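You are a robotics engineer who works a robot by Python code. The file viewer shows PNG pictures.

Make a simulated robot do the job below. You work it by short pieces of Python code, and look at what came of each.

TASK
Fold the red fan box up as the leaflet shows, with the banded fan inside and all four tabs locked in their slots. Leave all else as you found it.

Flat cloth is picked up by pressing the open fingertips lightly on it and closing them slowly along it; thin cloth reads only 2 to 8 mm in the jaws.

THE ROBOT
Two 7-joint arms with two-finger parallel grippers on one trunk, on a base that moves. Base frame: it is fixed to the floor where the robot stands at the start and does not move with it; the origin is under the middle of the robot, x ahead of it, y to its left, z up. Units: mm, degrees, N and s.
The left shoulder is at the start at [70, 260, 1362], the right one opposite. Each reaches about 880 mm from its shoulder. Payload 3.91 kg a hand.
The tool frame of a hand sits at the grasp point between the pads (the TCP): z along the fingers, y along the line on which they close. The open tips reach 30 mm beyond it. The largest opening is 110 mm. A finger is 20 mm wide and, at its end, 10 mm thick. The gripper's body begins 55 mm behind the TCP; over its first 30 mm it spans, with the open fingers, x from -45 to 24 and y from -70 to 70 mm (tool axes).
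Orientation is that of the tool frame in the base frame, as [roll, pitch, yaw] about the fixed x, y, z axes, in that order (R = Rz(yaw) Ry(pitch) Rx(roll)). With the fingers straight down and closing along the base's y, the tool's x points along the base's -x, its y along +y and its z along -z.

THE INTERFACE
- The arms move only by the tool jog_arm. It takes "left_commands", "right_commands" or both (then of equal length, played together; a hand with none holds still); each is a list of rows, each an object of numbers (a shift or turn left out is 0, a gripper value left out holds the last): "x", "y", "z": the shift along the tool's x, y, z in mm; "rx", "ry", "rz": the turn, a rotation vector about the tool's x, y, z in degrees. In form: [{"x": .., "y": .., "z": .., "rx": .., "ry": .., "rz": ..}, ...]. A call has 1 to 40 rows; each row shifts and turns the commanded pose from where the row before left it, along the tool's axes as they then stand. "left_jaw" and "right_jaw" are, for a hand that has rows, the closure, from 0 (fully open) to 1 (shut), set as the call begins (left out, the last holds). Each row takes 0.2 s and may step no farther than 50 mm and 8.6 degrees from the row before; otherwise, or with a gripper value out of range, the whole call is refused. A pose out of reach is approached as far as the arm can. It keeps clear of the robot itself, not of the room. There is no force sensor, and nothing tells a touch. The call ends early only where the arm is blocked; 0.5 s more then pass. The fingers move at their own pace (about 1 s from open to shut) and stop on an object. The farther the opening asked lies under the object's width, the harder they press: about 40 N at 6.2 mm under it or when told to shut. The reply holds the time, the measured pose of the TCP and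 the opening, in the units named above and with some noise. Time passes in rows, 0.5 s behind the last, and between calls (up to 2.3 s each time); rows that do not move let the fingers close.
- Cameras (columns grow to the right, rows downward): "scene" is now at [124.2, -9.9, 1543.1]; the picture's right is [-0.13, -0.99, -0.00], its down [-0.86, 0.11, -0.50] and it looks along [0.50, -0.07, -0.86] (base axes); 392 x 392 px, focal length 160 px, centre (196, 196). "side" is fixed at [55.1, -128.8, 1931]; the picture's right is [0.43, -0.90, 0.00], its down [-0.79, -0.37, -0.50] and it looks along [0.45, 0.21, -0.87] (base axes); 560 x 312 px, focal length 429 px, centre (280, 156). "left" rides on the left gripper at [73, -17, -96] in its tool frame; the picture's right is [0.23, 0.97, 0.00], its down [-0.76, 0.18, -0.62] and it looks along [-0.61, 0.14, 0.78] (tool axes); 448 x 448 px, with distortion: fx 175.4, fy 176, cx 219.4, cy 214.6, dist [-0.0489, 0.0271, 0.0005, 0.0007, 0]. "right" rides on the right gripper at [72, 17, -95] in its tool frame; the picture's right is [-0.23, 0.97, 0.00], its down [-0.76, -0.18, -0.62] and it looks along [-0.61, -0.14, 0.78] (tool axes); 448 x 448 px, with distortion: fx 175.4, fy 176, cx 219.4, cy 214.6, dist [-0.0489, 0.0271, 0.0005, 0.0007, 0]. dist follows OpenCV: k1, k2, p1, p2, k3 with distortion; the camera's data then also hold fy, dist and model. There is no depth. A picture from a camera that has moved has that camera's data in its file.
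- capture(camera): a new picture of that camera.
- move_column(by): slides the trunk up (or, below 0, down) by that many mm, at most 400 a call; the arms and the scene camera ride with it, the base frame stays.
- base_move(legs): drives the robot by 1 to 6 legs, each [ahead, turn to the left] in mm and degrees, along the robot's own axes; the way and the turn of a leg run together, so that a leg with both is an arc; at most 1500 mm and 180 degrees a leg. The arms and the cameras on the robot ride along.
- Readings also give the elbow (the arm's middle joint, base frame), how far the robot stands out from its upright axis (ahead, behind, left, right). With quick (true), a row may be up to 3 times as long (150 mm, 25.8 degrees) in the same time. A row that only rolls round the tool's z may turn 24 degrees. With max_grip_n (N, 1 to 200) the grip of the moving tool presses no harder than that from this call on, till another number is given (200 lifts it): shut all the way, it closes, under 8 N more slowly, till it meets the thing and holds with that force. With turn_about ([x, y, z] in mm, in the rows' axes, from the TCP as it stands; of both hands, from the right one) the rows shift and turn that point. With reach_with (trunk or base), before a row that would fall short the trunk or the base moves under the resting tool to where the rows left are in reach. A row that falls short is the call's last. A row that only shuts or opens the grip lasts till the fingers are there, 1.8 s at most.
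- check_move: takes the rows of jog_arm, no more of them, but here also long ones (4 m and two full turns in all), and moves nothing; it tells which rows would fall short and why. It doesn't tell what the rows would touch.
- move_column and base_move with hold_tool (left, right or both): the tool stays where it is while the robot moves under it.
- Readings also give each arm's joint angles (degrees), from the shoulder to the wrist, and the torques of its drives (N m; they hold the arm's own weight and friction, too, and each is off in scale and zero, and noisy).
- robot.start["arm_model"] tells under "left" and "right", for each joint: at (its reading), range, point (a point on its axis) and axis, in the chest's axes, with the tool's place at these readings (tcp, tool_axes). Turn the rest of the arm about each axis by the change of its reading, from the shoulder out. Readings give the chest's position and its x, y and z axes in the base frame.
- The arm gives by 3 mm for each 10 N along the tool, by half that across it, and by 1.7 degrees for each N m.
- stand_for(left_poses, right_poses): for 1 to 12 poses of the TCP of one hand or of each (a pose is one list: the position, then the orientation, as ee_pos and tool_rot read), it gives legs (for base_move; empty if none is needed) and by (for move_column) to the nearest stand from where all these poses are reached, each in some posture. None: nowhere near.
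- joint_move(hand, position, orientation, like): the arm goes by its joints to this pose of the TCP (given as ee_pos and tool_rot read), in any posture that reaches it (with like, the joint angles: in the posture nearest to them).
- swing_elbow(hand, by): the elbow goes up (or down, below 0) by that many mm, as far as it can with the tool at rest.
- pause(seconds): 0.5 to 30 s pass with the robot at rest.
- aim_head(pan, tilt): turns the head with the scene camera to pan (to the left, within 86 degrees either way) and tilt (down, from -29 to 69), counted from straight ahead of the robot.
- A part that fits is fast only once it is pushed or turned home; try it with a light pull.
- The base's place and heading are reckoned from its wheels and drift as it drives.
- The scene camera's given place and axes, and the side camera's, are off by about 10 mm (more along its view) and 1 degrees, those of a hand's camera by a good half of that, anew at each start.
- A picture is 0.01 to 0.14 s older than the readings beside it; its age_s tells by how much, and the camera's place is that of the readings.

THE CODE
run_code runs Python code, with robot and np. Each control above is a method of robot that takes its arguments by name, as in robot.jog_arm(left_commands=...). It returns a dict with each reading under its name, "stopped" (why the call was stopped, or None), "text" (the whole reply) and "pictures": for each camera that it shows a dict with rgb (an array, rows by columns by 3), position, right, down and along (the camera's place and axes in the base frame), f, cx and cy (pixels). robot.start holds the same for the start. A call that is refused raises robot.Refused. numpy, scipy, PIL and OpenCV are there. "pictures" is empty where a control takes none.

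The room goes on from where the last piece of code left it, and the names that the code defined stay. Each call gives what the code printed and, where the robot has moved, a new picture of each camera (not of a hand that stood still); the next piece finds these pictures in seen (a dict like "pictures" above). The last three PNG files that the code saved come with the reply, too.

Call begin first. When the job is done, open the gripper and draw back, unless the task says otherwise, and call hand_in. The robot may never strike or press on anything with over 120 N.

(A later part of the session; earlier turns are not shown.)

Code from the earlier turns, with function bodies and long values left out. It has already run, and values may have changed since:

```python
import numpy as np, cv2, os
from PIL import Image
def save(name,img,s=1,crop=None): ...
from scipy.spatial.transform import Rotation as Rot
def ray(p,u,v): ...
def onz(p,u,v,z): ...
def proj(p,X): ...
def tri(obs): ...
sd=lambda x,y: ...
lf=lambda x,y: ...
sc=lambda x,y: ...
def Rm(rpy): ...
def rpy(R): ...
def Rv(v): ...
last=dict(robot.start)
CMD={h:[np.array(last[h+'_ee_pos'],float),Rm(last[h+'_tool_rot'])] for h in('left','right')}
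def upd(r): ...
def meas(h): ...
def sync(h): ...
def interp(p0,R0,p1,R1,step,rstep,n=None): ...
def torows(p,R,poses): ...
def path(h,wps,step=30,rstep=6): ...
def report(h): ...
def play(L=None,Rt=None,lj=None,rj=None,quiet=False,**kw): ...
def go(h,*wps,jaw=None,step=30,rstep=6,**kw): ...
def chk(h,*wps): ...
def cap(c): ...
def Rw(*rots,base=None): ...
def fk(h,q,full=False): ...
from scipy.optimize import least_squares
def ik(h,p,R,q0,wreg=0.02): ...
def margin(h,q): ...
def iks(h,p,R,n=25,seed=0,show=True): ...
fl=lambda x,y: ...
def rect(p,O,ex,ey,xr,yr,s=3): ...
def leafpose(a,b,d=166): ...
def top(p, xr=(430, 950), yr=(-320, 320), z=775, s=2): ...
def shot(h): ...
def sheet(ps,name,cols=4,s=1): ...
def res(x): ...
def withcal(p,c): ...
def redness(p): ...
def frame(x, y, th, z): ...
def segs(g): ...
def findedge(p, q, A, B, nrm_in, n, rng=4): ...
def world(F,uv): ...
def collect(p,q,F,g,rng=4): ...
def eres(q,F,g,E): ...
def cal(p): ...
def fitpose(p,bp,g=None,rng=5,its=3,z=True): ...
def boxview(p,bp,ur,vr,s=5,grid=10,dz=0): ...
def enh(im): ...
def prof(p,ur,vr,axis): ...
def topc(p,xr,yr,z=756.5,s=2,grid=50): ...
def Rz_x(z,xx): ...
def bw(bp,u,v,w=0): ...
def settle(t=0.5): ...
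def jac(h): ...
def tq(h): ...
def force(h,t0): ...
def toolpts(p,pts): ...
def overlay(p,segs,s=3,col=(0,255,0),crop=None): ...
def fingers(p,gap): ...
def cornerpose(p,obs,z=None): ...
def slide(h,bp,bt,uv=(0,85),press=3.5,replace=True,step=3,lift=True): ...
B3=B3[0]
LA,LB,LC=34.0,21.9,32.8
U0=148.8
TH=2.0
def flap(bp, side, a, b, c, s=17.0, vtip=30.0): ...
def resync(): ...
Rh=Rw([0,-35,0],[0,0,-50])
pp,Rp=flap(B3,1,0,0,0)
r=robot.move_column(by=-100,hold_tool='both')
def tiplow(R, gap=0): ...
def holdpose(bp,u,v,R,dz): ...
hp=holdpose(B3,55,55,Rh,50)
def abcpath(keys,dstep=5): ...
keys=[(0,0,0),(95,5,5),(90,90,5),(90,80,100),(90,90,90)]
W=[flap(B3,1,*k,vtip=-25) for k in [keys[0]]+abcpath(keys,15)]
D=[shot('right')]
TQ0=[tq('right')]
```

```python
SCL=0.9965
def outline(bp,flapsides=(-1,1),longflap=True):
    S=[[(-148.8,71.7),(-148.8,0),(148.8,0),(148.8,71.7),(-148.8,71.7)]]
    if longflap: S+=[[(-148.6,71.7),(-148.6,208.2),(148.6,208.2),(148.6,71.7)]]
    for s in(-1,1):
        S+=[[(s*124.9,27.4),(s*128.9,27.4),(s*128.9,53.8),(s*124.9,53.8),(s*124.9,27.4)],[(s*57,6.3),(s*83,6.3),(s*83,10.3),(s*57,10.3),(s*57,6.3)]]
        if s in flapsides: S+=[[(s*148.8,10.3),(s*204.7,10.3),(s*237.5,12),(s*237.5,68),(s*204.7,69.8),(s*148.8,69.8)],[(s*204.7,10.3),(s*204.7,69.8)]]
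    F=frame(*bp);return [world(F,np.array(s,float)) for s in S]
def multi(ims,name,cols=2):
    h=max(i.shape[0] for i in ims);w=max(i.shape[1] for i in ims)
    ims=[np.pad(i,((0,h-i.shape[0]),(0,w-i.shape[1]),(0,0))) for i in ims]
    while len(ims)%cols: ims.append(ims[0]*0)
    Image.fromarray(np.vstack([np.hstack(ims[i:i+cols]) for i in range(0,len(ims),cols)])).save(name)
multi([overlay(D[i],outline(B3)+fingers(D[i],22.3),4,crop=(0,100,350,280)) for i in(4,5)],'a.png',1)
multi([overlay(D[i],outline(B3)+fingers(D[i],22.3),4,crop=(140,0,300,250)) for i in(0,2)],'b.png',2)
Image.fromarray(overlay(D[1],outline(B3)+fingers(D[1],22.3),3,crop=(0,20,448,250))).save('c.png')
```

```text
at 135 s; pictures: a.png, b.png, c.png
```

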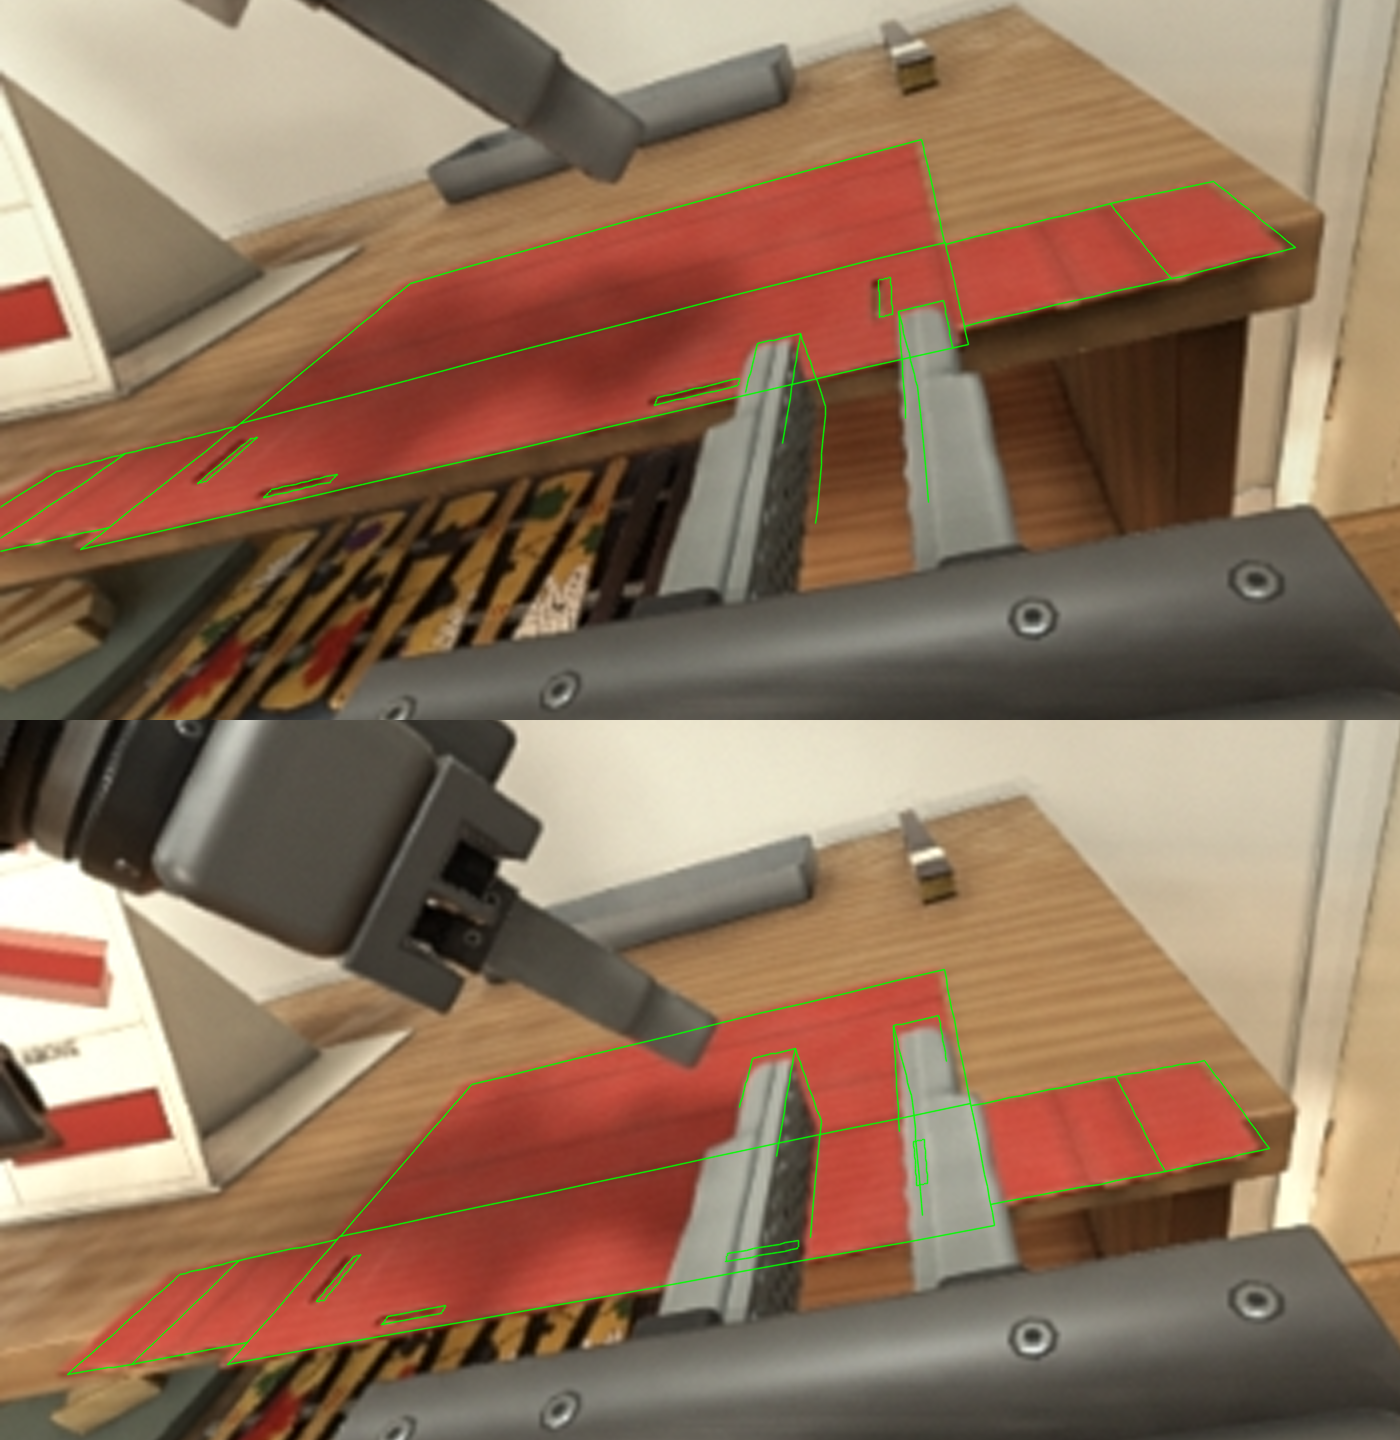

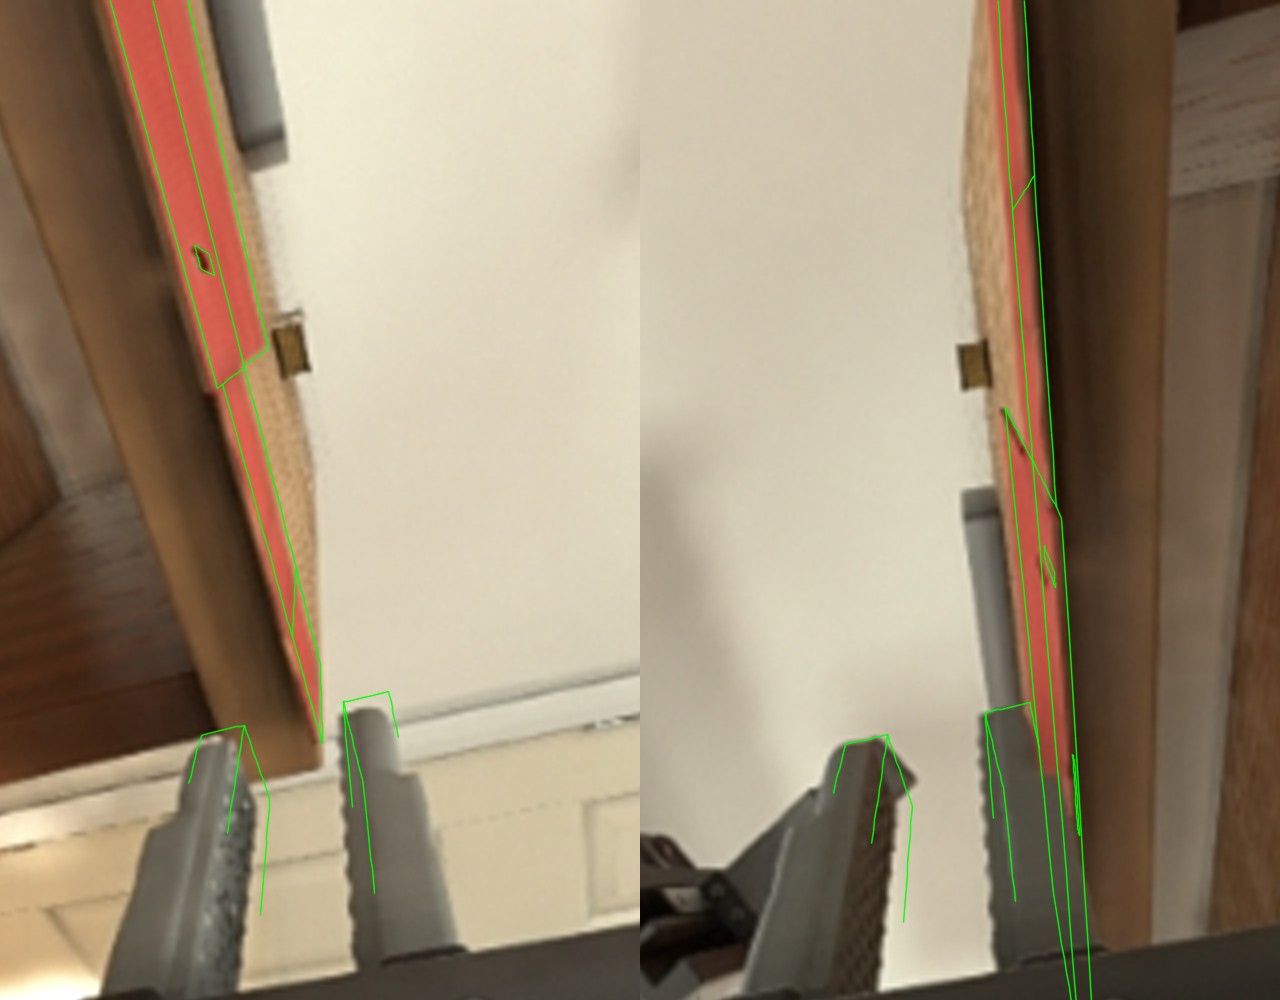

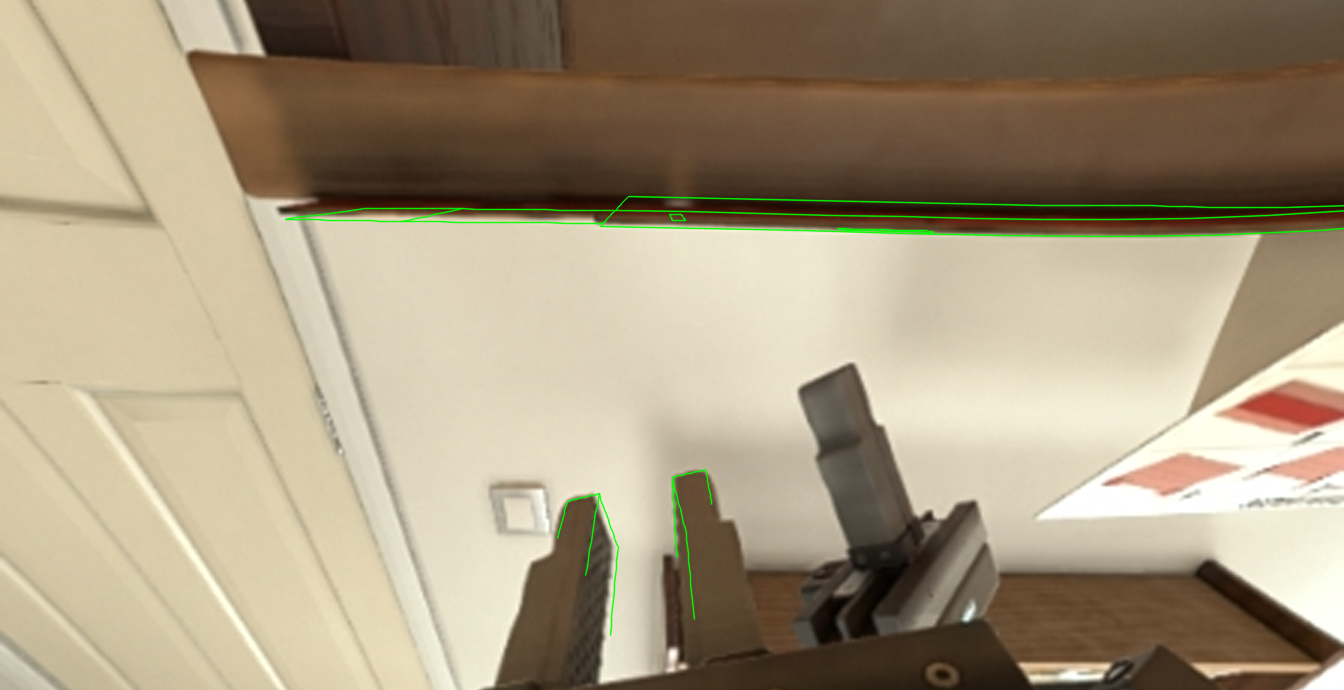

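```python
def servo(h,p,R,n=3,tol=.5,jaw=None):
    # correct the aim until the measured pose is the wanted one (free air)
    p=np.array(p,float)
    for i in range(n):
        settle();m,M=meas(h);e=p-m;er=Rot.from_matrix(R@M.T).as_rotvec(degrees=True)
        if np.abs(e).max()<tol and np.abs(er).max()<.35: break
        go(h,(CMD[h][0]+e*.9,Rv(er*.9)@CMD[h][1]),quiet=True,jaw=jaw)
    else: settle()
    m,M=meas(h);print(h,'servo err',m-p,Rot.from_matrix(M@R.T).as_rotvec(degrees=True),'cmd off',CMD[h][0]-p)
def avgtq(h,n=3):
    T=[]
    for i in range(n): settle();T.append(tq(h))
    return np.mean(T,0)
def forceavg(h,t0,n=2):
    return -np.linalg.lstsq(jac(h)[:,:3],avgtq(h,n)-t0,rcond=None)[0]
def press(h,F=15,step=1.0,maxn=16,d=(0,0,-1)):
    d=np.array(d,float);t0=avgtq(h,2)
    for i in range(maxn):
        go(h,CMD[h][0]+d*step,quiet=True);f=forceavg(h,t0,1)
        print(CMD[h][0],meas(h)[0],f)
        if -f@d>F: break
    return t0
B4=B3.copy();B4[3]=760.5;B4[1]-=0.5
go('right',flap(B4,1,90,90,90,vtip=-25))
play(Rt=[flap(B4,1,*k,vtip=-25) for k in abcpath([(90,90,90),(90,90,0),(90,0,0),(0,0,0)],8)])
go('left',holdpose(B4,55,55,Rh,15),step=10);go('left',holdpose(B4,55,55,Rh,5),step=3)
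tl0=press('left',14)
```

```text
right pos [ 301.  -125.2  776.5] err [0. 1. 0.] roterr [ 0.1 -0.1  0.4] gap 22.3 q [   1.    12.8  -70.8   81.7   70.8    1.9 -159.3]
right pos [ 300.9 -218.8  760.1] err [1.  2.2 0.6] roterr [ 0.7 -0.   0.1] gap 22.3 q [-18.8   6.5 -21.2  89.6  24.   19.   97.9]
left pos [406.4 -49.3 805.8] err [ 0.4 -0.6 -0. ] roterr [-0.   0.  -0.1] gap 0.0 q [  68.8    9.2 -107.7   84.9  -30.3  -29.9   99.5]
left pos [405.3 -49.7 796.2] err [-0.7 -1.   0.4] roterr [ 0.1 -0.1 -0. ] gap 0.0 q [  67.7    8.9 -108.1   83.6  -29.   -29.7   98.2]
[406.  -48.7 794.8] [405.1 -49.9 795.4] [-0.1  0.5  0.6]
[406.  -48.7 793.8] [405.7 -49.2 793.9] [-0.   0.6  0.5]
[406.  -48.7 792.8] [406.1 -50.1 792.7] [0.  0.9 0.5]
[406.  -48.7 791.8] [406.7 -50.3 792.5] [-0.6  0.9  1.1]
[406.  -48.7 790.8] [406.5 -50.4 792. ] [0.  0.6 3. ]
[406.  -48.7 789.8] [406.4 -50.4 791.9] [-0.7  1.5  5.6]
[406.  -48.7 788.8] [406.5 -50.4 791.8] [-1.2  1.3  6. ]
[406.  -48.7 787.8] [406.5 -50.4 791.8] [-1.6  1.4  6. ]
[406.  -48.7 786.8] [406.4 -50.3 791.8] [ 0.7 -0.9  6.8]
[406.  -48.7 785.8] [406.4 -50.3 791.6] [ 1.2  0.4 10.6]
[406.  -48.7 784.8] [406.4 -50.3 791.6] [ 0.4  1.4 11.7]
[406.  -48.7 783.8] [405.6 -49.9 791.1] [ 0.8  1.3 14.5]
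at 159 s; pictures: scene, right, left, side
```

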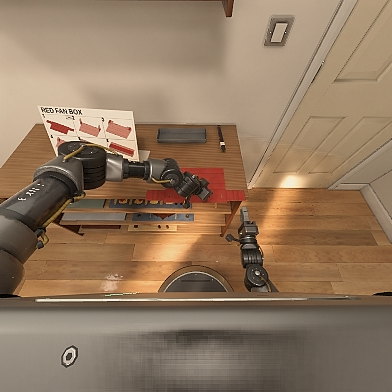

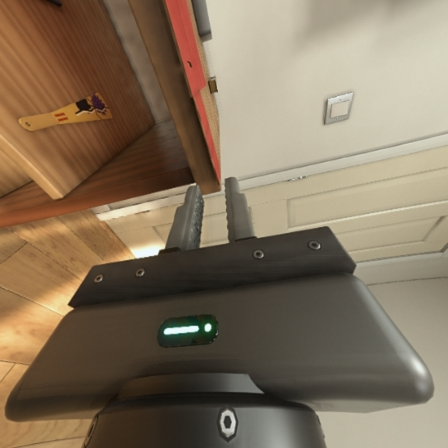

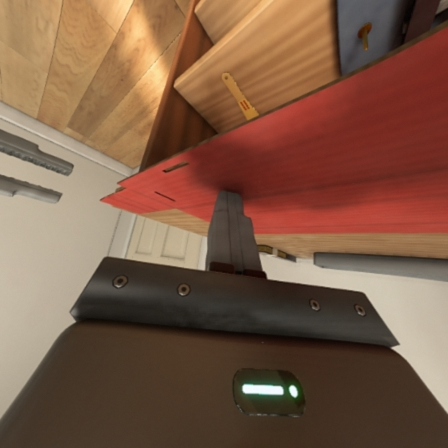

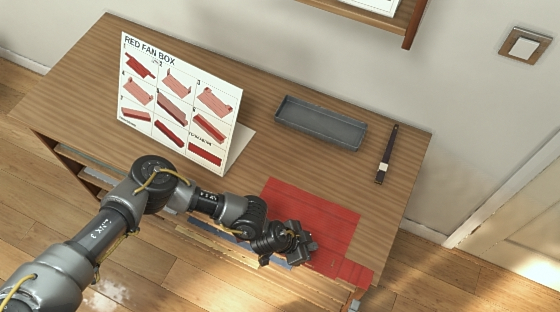

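```python
r=robot.swing_elbow(hand='right',by=40);upd(r);print(r['stopped']);report('right')
VT_=28
go('right',flap(B4,1,0,0,0,vtip=0),step=8);servo('right',*flap(B4,1,0,0,0,vtip=0))
off=CMD['right'][0]-flap(B4,1,0,0,0,vtip=0)[0]
go('right',flap(B4,1,0,0,0,vtip=VT_-3)[0]+off,step=5);servo('right',*flap(B4,1,0,0,0,vtip=VT_))
p=shot('right');pl=shot('left')
def chain(bp,side,a,b,c,v0=10.3,v1=69.8):
    O,eu,ev=frame(*bp);eu=eu*side;ez=np.array([0,0,1.])
    d=lambda t:np.cos(np.radians(t))*eu+np.sin(np.radians(t))*ez
    P0=O-ez*TH/2+U0*eu;P1=P0+LA*d(a);P2=P1+LB*d(a+b);P3=P2+LC*d(a+b+c);P4=P3+2*d(a+b+c)
    return [[P0+v0*ev,P1+v0*ev,P2+v0*ev,P3+(v0+1.7)*ev,P3+29*ev,P4+30*ev,P4+51*ev,P3+52*ev,P3+(v1-1.7)*ev,P2+v1*ev,P1+v1*ev,P0+v1*ev],[P1+v0*ev,P1+v1*ev],[P2+v0*ev,P2+v1*ev]]
multi([overlay(p,outline(B4)+fingers(p,22.3),5,crop=(140,70,300,260)),overlay(pl,outline(B4)+fingers(p,22.3),5,crop=(40,110,240,260))],'a.png')
```

```text
None
right pos [ 299.1 -218.4  760.2] err [-0.8  2.6  0.7] roterr [ 0.5 -0.1  0.2] gap 22.3 q [  9.5  24.9 -88.3  78.5  83.   -7.4 127.1]
right pos [ 325.3 -218.4  759.4] err [ 0.4  2.9 -0.1] roterr [ 0.5 -0.1  0.2] gap 22.3 q [  8.5  24.  -80.3  77.6  75.8  -5.  126.7]
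right servo err [-0.2 -0.4  0.3] [-0.2  0.1  0.1] cmd off [ 0.5 -2.7 -1.2]
right pos [ 350.8 -222.6  757.7] err [ 0.5  1.7 -0.6] roterr [ 0.3 -0.1  0. ] gap 22.3 q [  7.8  22.7 -72.7  75.8  68.7  -2.5 126.1]
right servo err [ 1.2 -1.9 -1. ] [ 0.2 -0.1  0.1] cmd off [ 0.9 -2.8 -1.2]
at 171 s; pictures: scene, right, side, a.png
```

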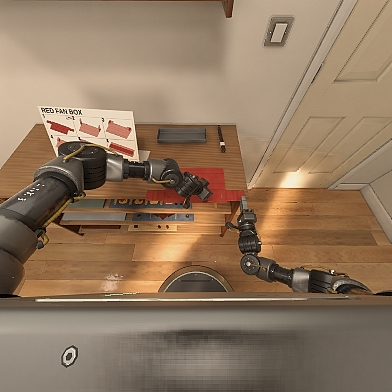

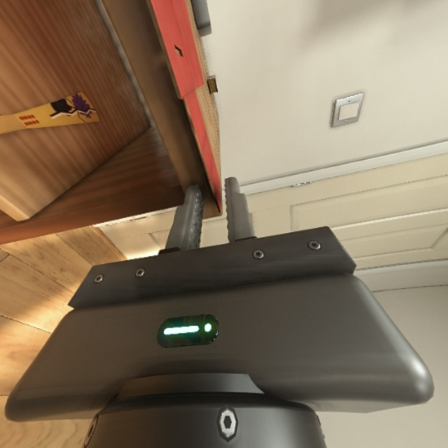

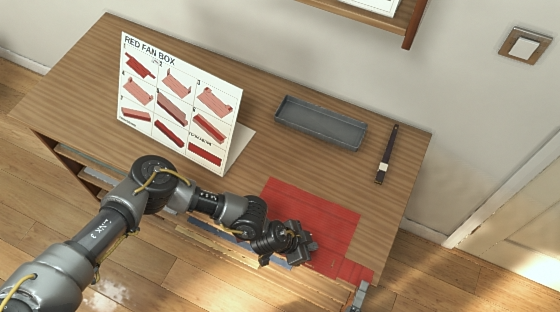

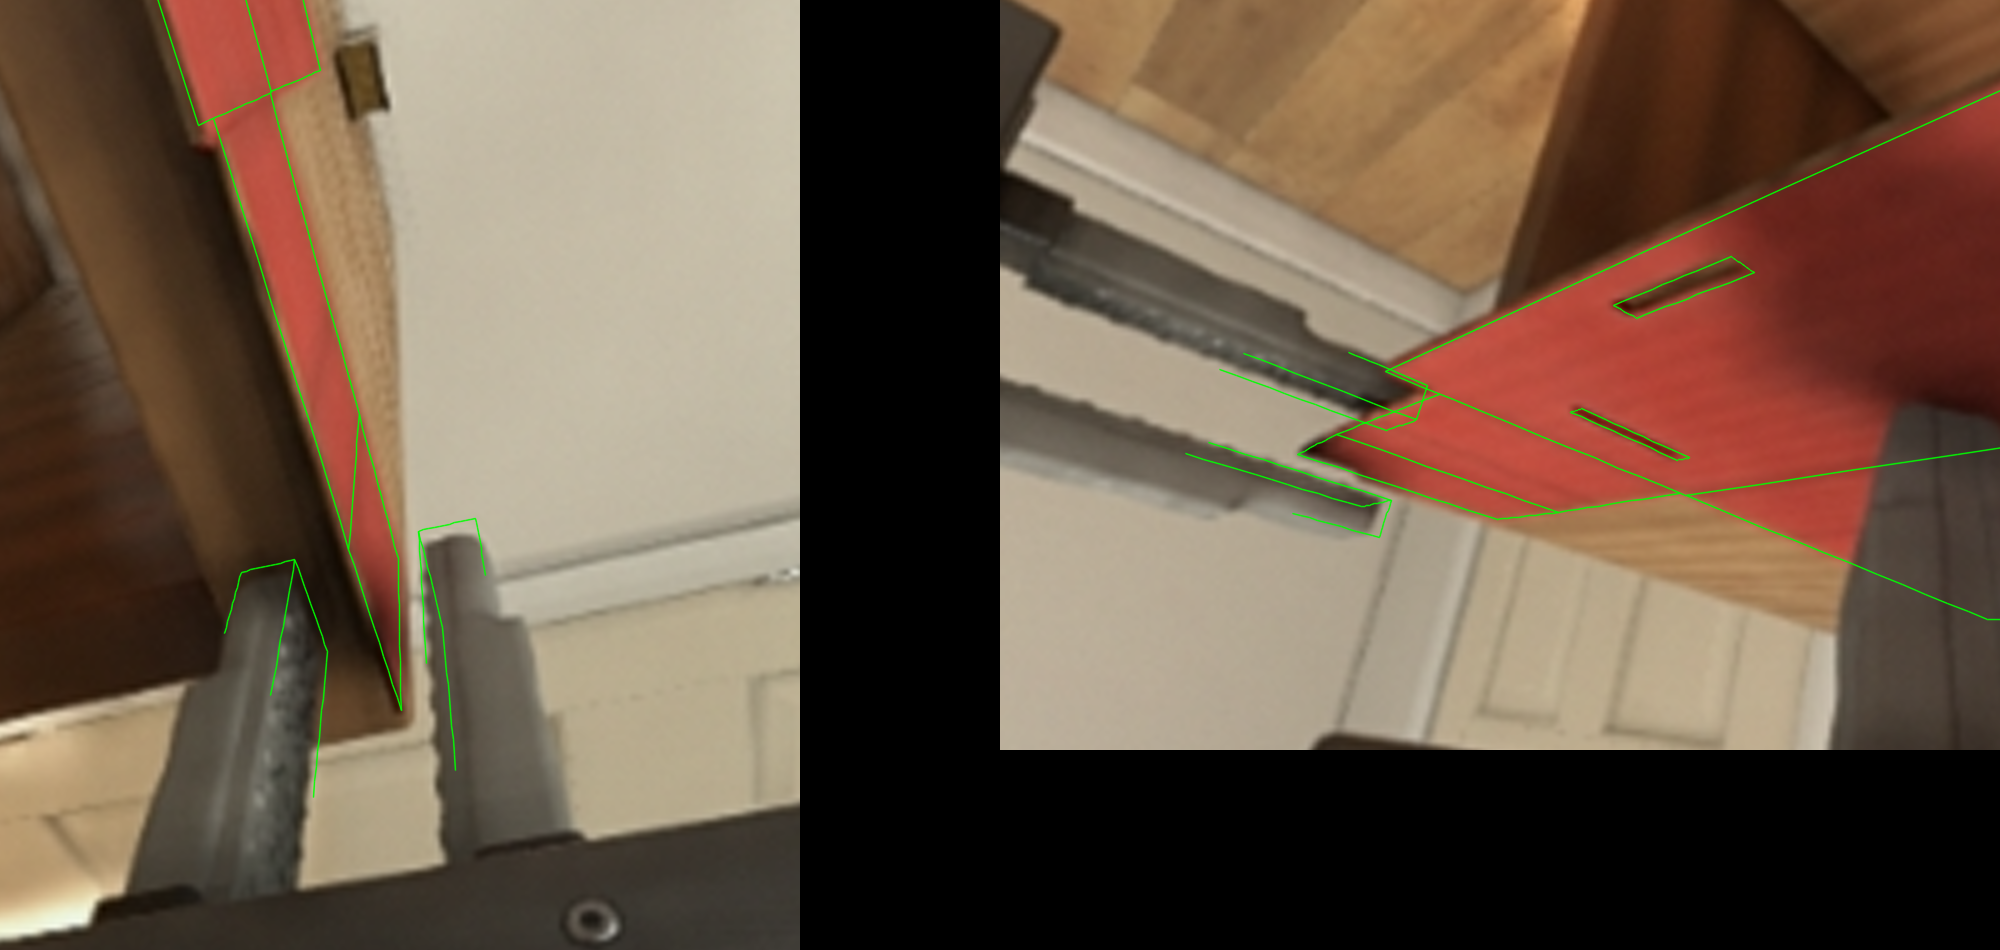

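```python
go('right',CMD['right'][0]+[0,0.7,1.5],quiet=True)
tr0=avgtq('right')
r=play(Rt=[tuple(CMD['right'])]*8,rj=1,max_grip_n=25)
settle();report('right');print(forceavg('right',tr0))
m,M=meas('right');O_,eu_,ev_=frame(*B4)
S_=(m-O_)@eu_-U0-LA-LB;VT_=(m-O_)@ev_+30;print('s',S_,'vtip',VT_,'w',m[2]-B4[3])
OFF=np.array([0.3,-2.0,-0.5])
ST=[0,0,0]
def fold(h,bp,side,*keys,dstep=3,s=None,**kw):
    global ST
    seq=[]
    for k in abcpath([ST]+list(keys),dstep):
        p,R=flap(bp,side,*k,s=S_,vtip=VT_);seq.append((p+OFF,R))
    (play(L=seq,quiet=True,**kw) if h=='left' else play(Rt=seq,quiet=True,**kw));ST=list(keys[-1]);settle()
    m,M=meas(h);p,R=flap(bp,side,*ST,s=S_,vtip=VT_)
    print(ST,'dev',m-p,Rot.from_matrix(M@R.T).as_rotvec(degrees=True),'gap',last[h+'_finger_gap'],'q',np.array(last[h+'_joint angles']),'tq',tq(h))
fold('right',B4,1,(15,25,10));print(forceavg('right',tr0),forceavg('left',tl0))
def look2(bp,side,abc,cr=(120,40,330,260),cl=(30,110,260,330),sc=4):
    p=shot('right');pl=shot('left');sg=outline(bp,())+chain(bp,side,*abc)
    multi([overlay(p,sg,sc,crop=cr),overlay(pl,sg,sc,crop=cl)],'a.png');return p,pl
look2(B4,1,ST);
```

```text
right pos [ 352.9 -221.7  761.3] err [-0.9  2.   1.5] roterr [ 0.3 -0.4  0.4] gap 1.2 q [  8.   22.6 -72.2  75.7  68.5  -2.1 126.3]
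right pos [ 352.9 -221.7  761.3] err [-0.9  2.   1.5] roterr [ 0.3 -0.4  0.4] gap 1.2 q [  8.   22.6 -72.2  75.7  68.5  -2.1 126.3]
[0.1 0.4 1.8]
s 17.056505075079578 vtip 28.030511324896654 w 0.7999999999999545
[15, 25, 10] dev [ 1.4 -0.8  0.8] [ 0.2 -0.2  0.2] gap 1.2 q [  9.3  24.9 -74.6  85.9  70.5  -7.2  69.2] tq [5.6 1.  1.4 7.1 0.6 0.9 0.1]
[ 2.4 -1.5 -0.1] [ 0.2  1.  14.8]
at 184 s; pictures: scene, right, side, a.png
```

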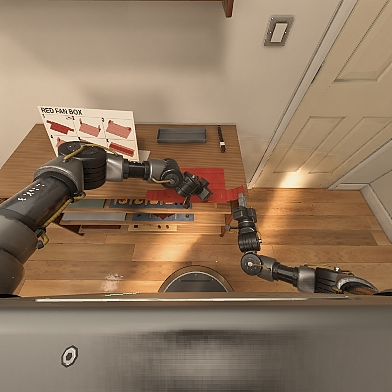

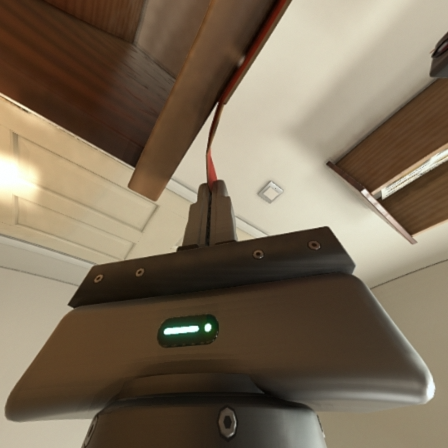

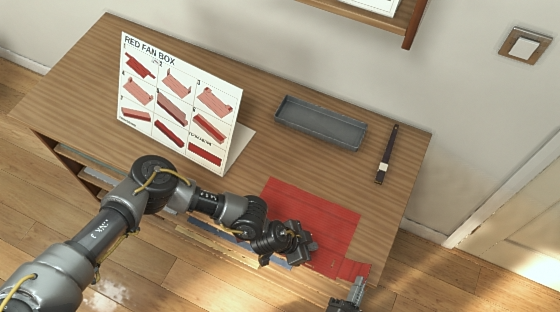

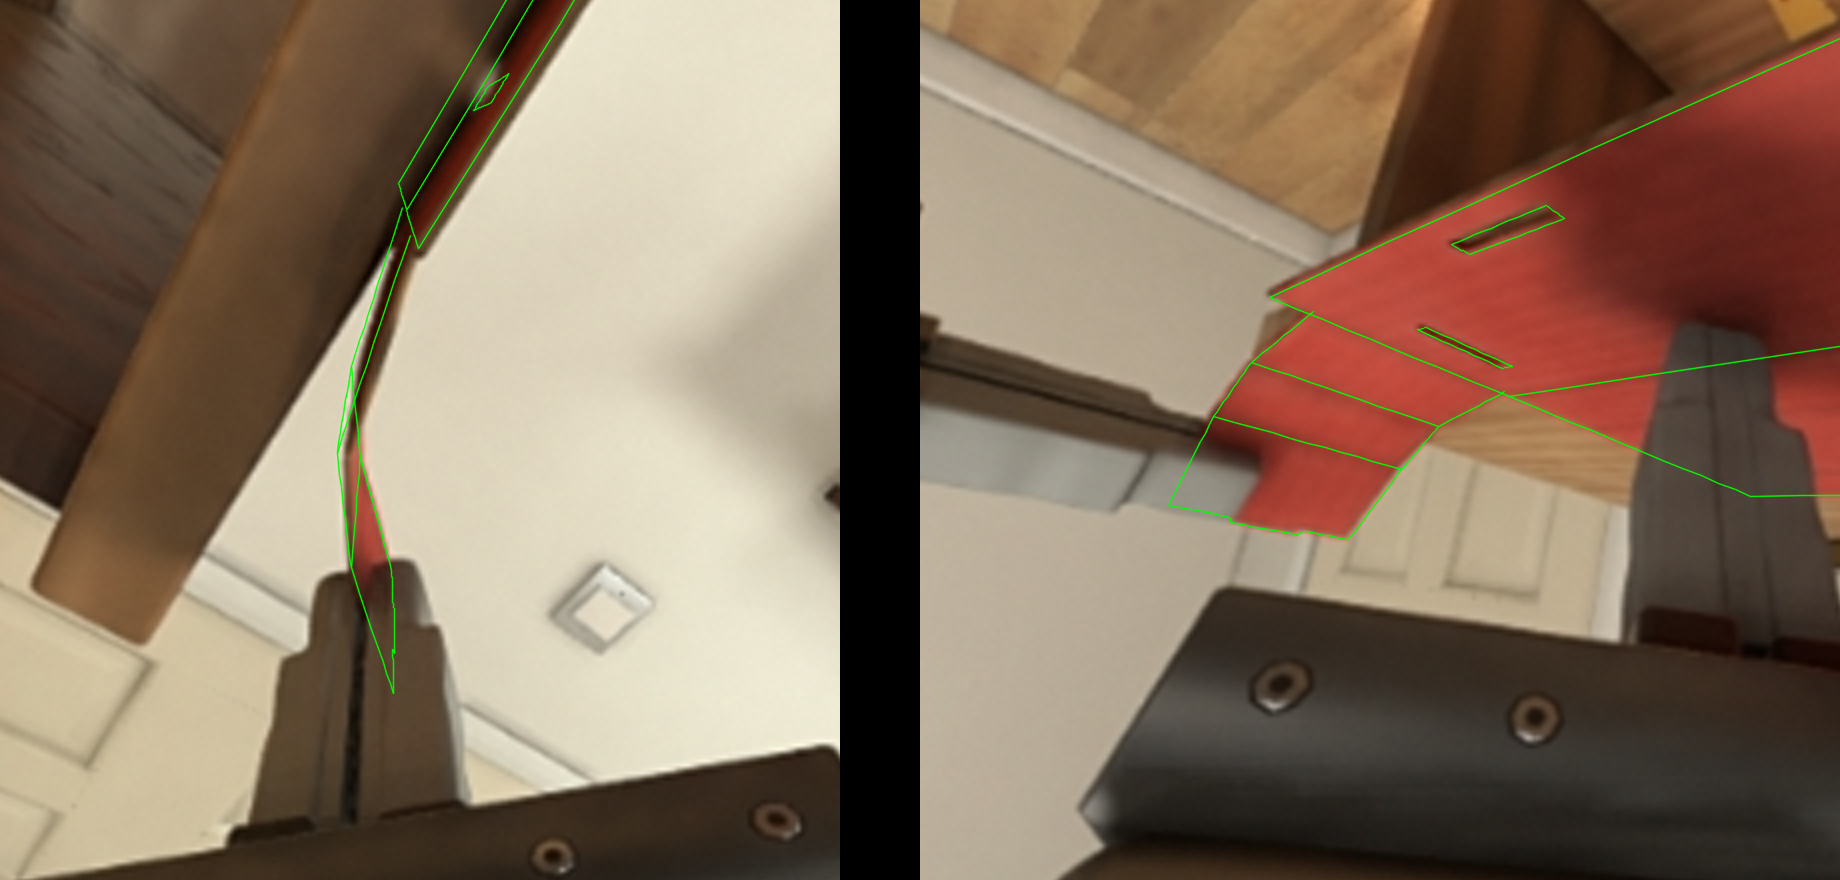

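```python
fold('right',B4,1,(90,35,10));print(forceavg('right',tr0),forceavg('left',tl0))
look2(B4,1,ST);
```

```text
[90, 35, 10] dev [ 0.2 -0.4  1.4] [ 0.5 -0.4 -0. ] gap 1.2 q [  9.2  14.9 -73.6  88.   71.5  -8.2 -27.6] tq [ 5.2 -1.7  0.8  7.5  0.5  0.7  0.2]
[ 3.  -5.2 -0.8] [ 0.4  0.7 14.8]
at 193 s; pictures: scene, right, side, a.png
```

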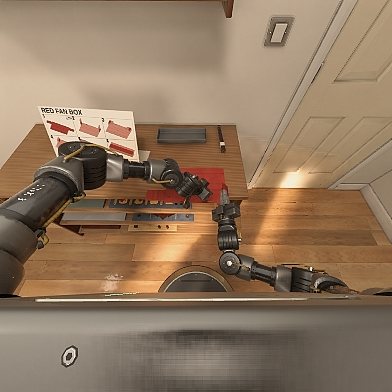

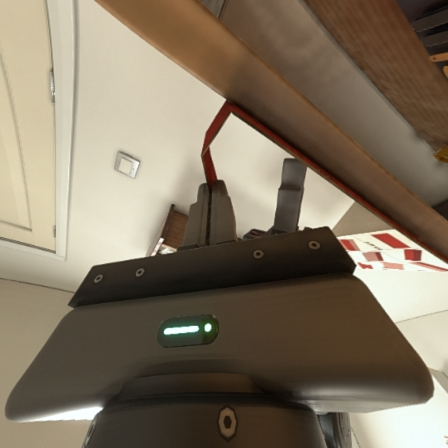

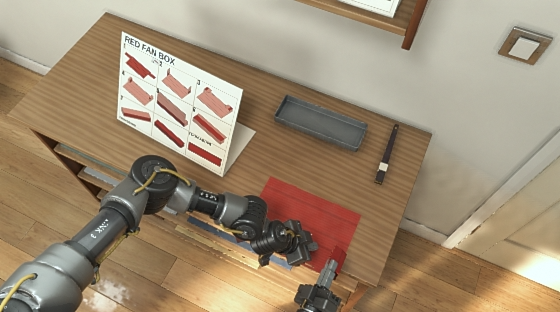

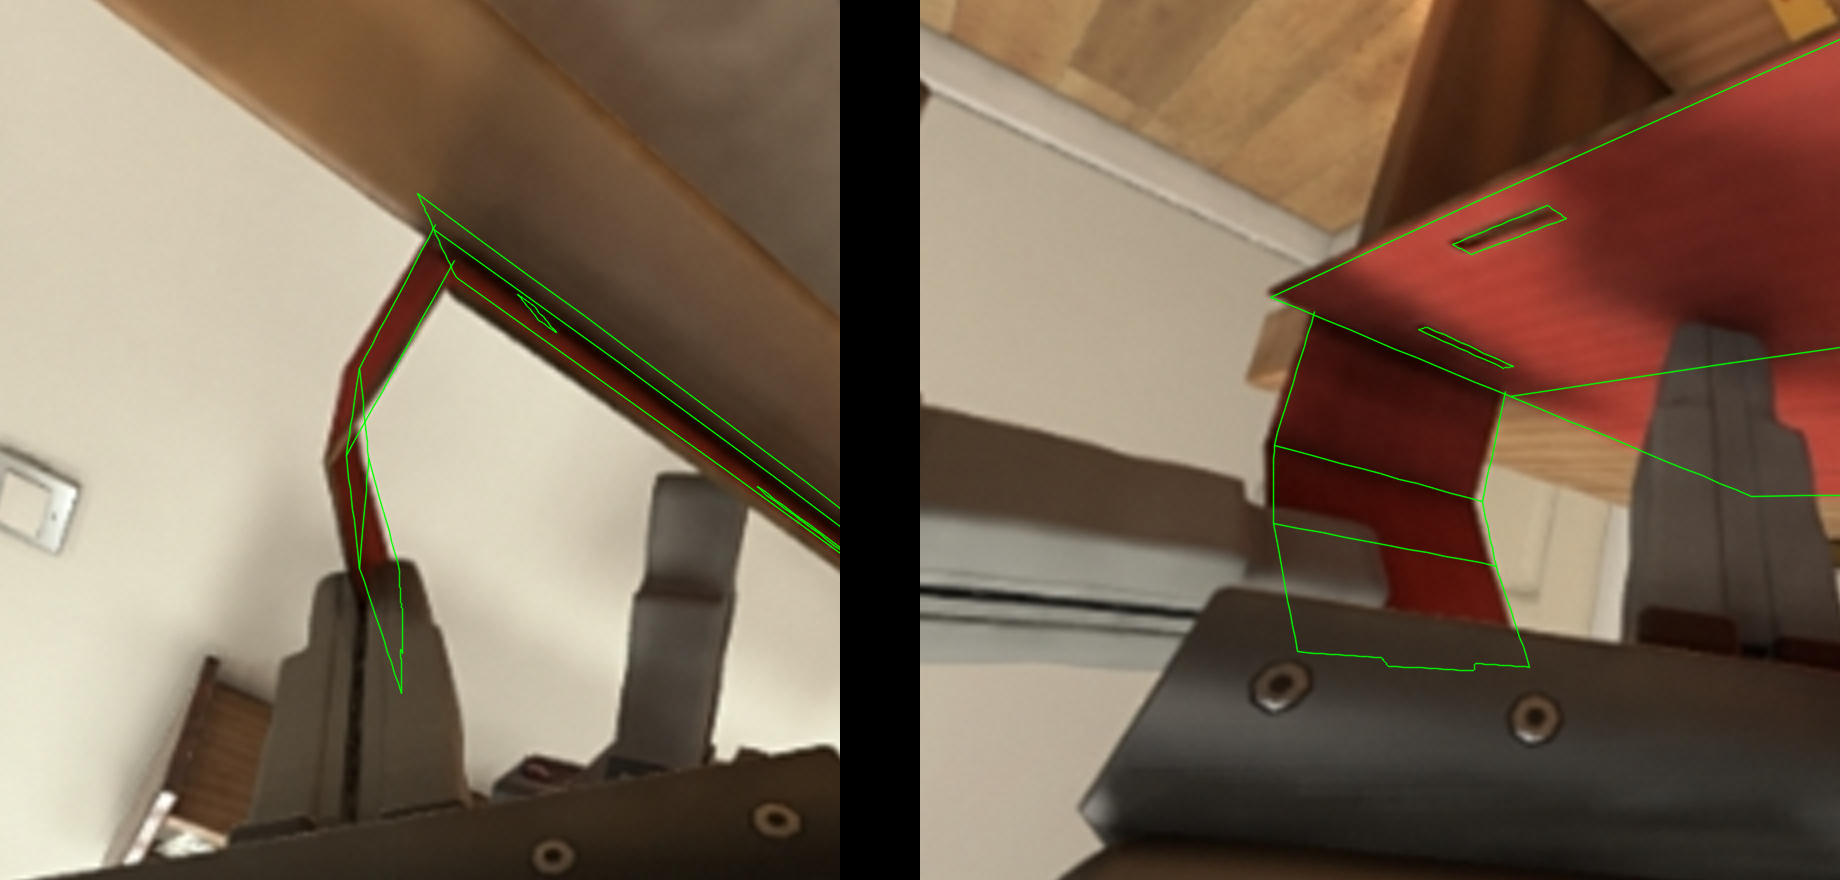

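```python
fold('right',B4,1,(90,65,35))
pA,plA=look2(B4,1,ST);os.replace('a.png','b.png')
play(Rt=[tuple(CMD['right'])]*5,rj=0.7)
go('right',CMD['right'][0]-40*ev_,step=5);settle(1)
pB,plB=look2(B4,1,ST)
```

```text
[90, 65, 35] dev [0.4 0.9 0.9] [ 0.3 -0.2  0.3] gap 1.2 q [  9.6  12.  -74.6  80.6  71.6  -6.4 -78.4] tq [ 7.3 -1.8  2.1  7.5  0.8  0.9  0.1]
right pos [ 354.5 -112.3  799.9] err [0.  1.8 0.6] roterr [ 0.3 -0.3  0.3] gap 32.8 q [  9.6  12.1 -74.6  80.5  71.6  -6.3 -78.3]
right pos [ 313.1 -111.9  800.4] err [-1.4  1.7  1.1] roterr [ 0.4 -0.3  0.3] gap 32.8 q [  1.7  12.  -69.   86.1  68.9  -0.2 -84. ]
at 202 s; pictures: scene, right, side, b.png, a.png
```

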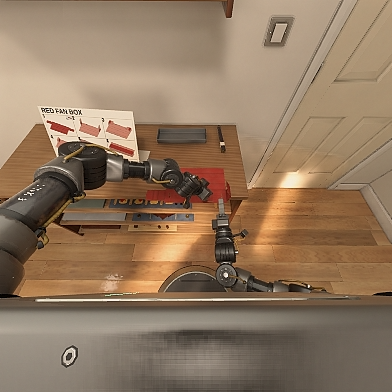

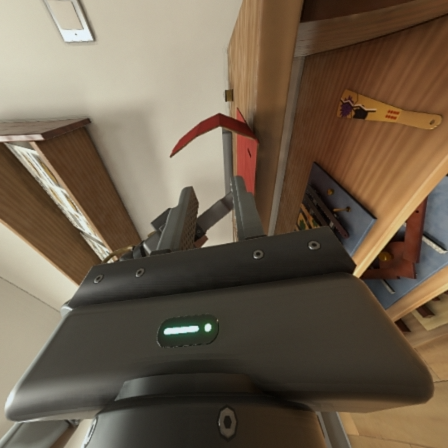

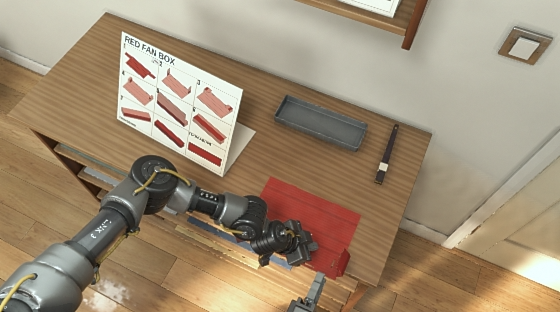

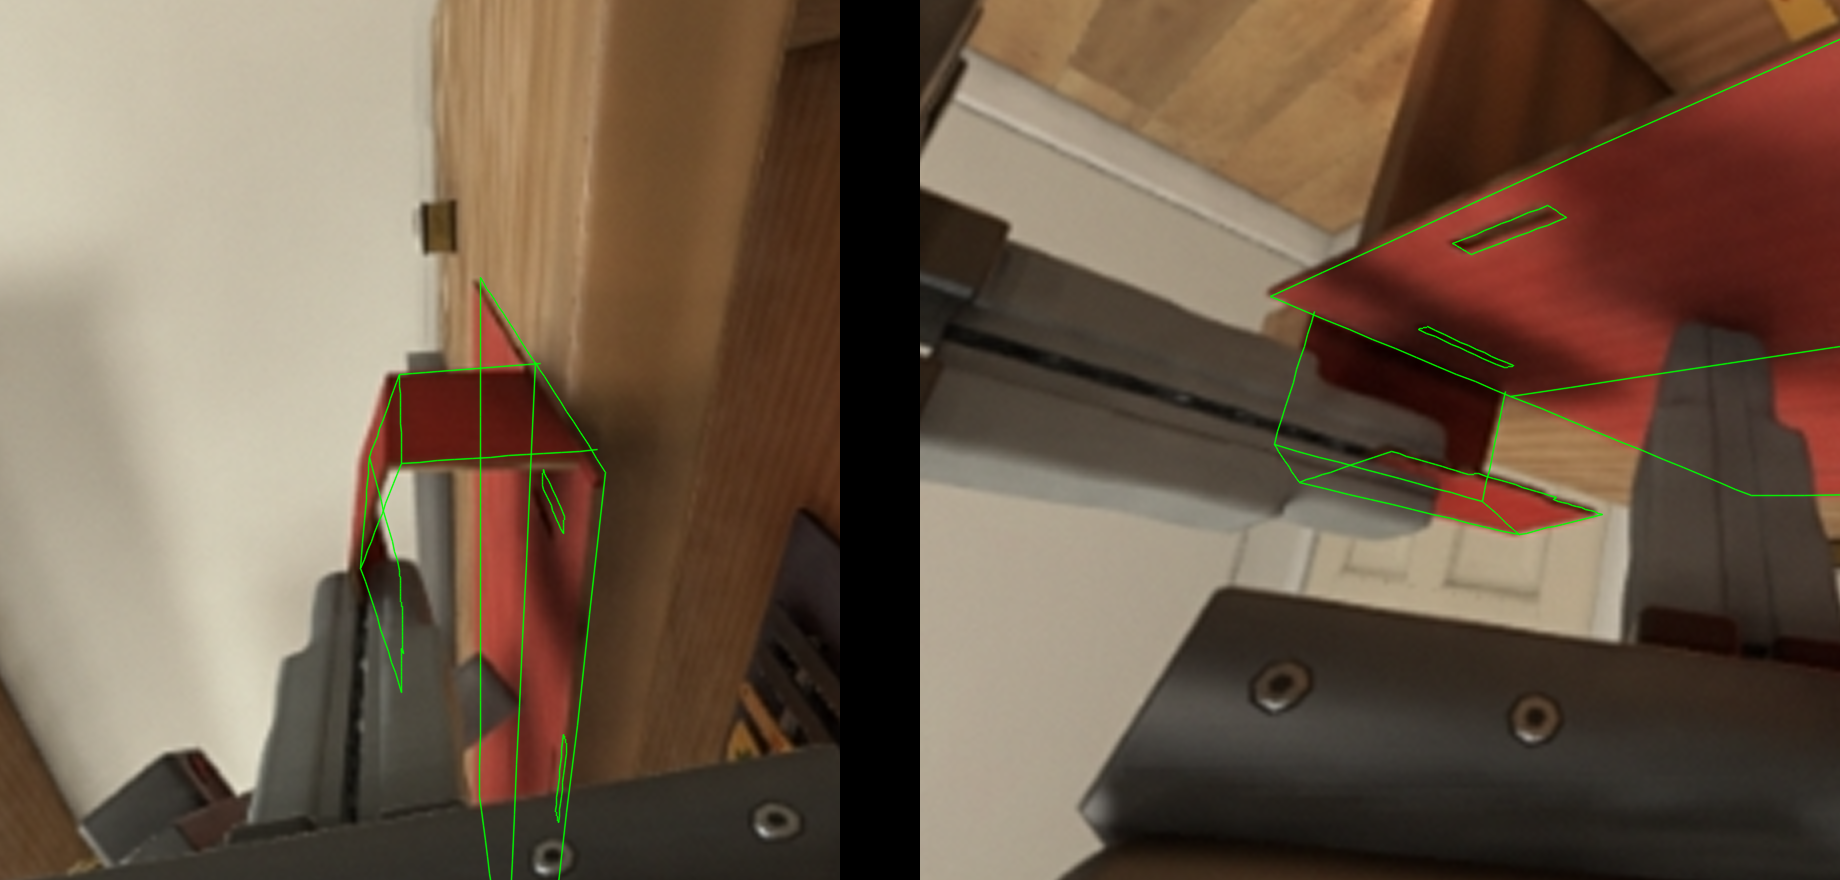

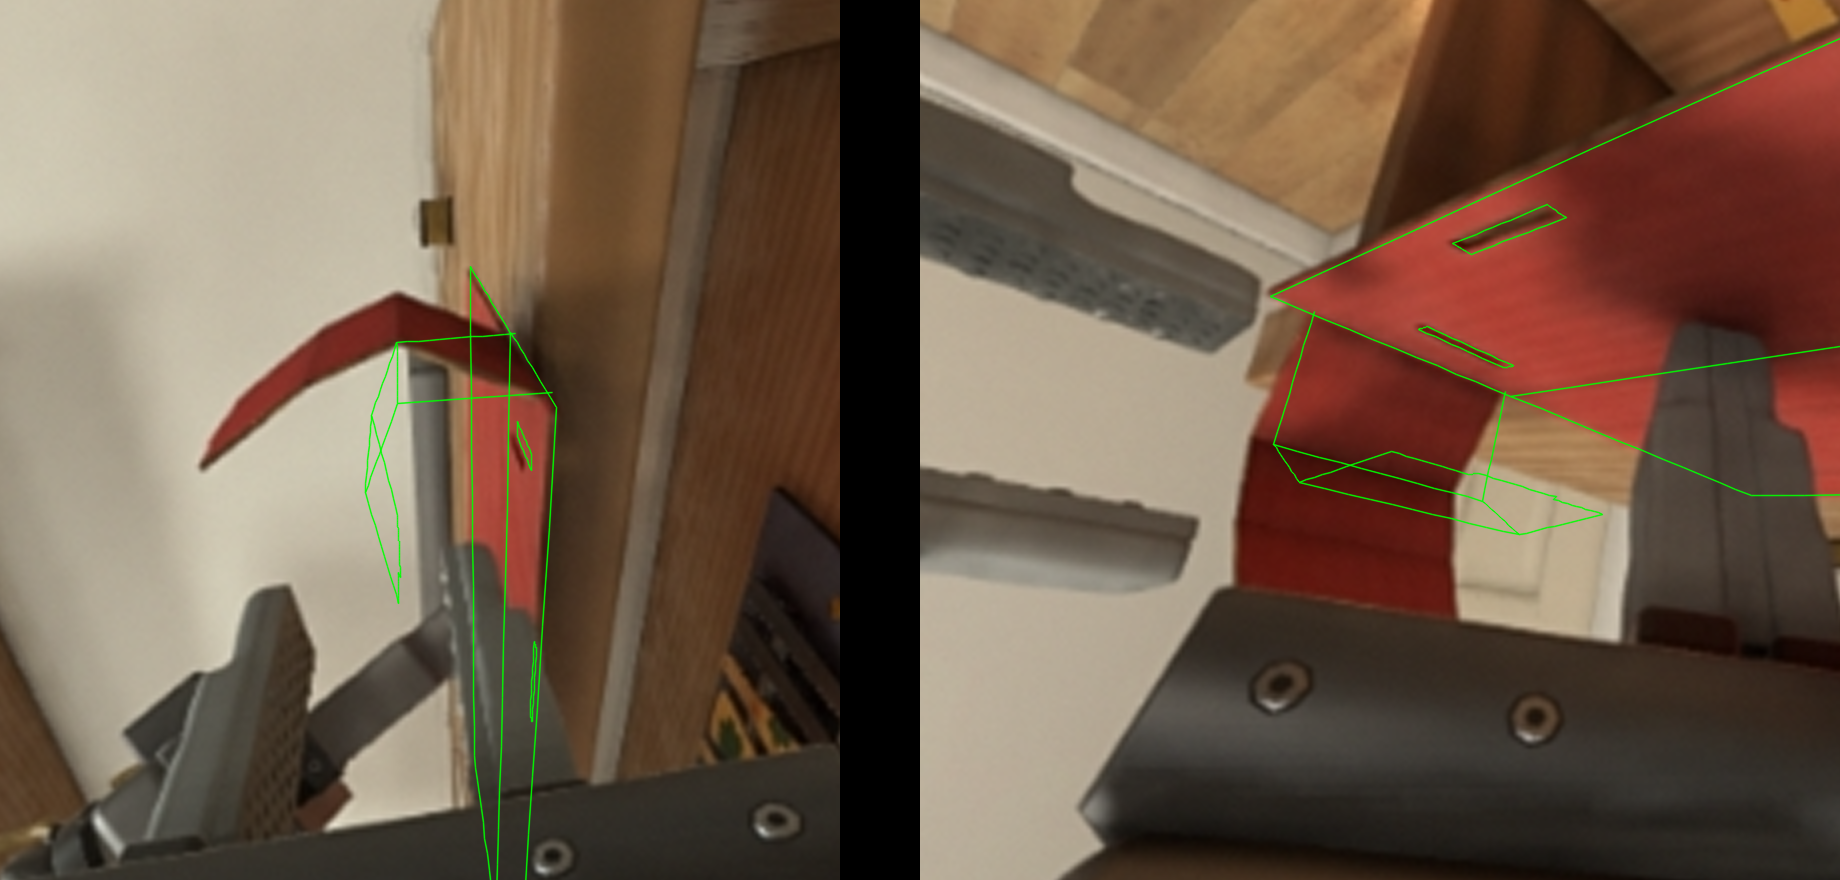

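```python
def cpt(bp,side,abc,k,v,L=None):
    O,eu,ev=frame(*bp);eu=eu*side;ez=np.array([0,0,1.]);P=O-ez*TH/2+U0*eu+v*ev;t=0
    for i in range(k):
        t+=abc[i];P=P+(LA,LB,LC)[i]*(np.cos(np.radians(t))*eu+np.sin(np.radians(t))*ez)
    return P
def fitabc(bp,side,obs,a0):
    # obs: (picture, u, v, hinge index, v along the hinge)
    def f(y):
        r=[]
        for p,u,v,k,vv in obs:
            r+=list(proj(cal(p),cpt(bp,side,y[:3],k,vv)+(y[3:6] if p['hand']=='right' else y[6:9]))[0]-(u,v))
        return np.r_[r,y[3:]/2]
    s=least_squares(f,np.r_[a0,np.zeros(6)]);print(s.x,np.abs(s.fun).max());return s.x
R4=lambda x,y:(pB,120+x/4-.375,40+y/4-.375)
L4=lambda x,y:(plB,30+(x-920)/4-.375,110+y/4-.375)
y=fitabc(B4,1,[(*R4(548,397),0,10.3),(*R4(400,346),1,10.3),(*R4(398,293),1,69.8),(*R4(305,385),2,10.3),(*R4(322,330),2,69.8),(*R4(203,468),3,12),
 (*L4(1312,312),0,10.3),(*L4(1253,437),1,10.3),(*L4(1236,522),2,10.3),(*L4(1452,556),2,69.8)],[66,45,15])
sg=outline(B4,())+chain(B4,1,*y[:3])
multi([overlay(pB,sg,4,crop=(120,40,330,260)),overlay(plB,sg,4,crop=(30,110,260,330))],'a.png')
```

```text
[67.7 39.6 14.7 -0.3  0.8  1.2 -0.2 -1.2 -0.3] 1.3681275339411627
at 202 s; pictures: a.png
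```

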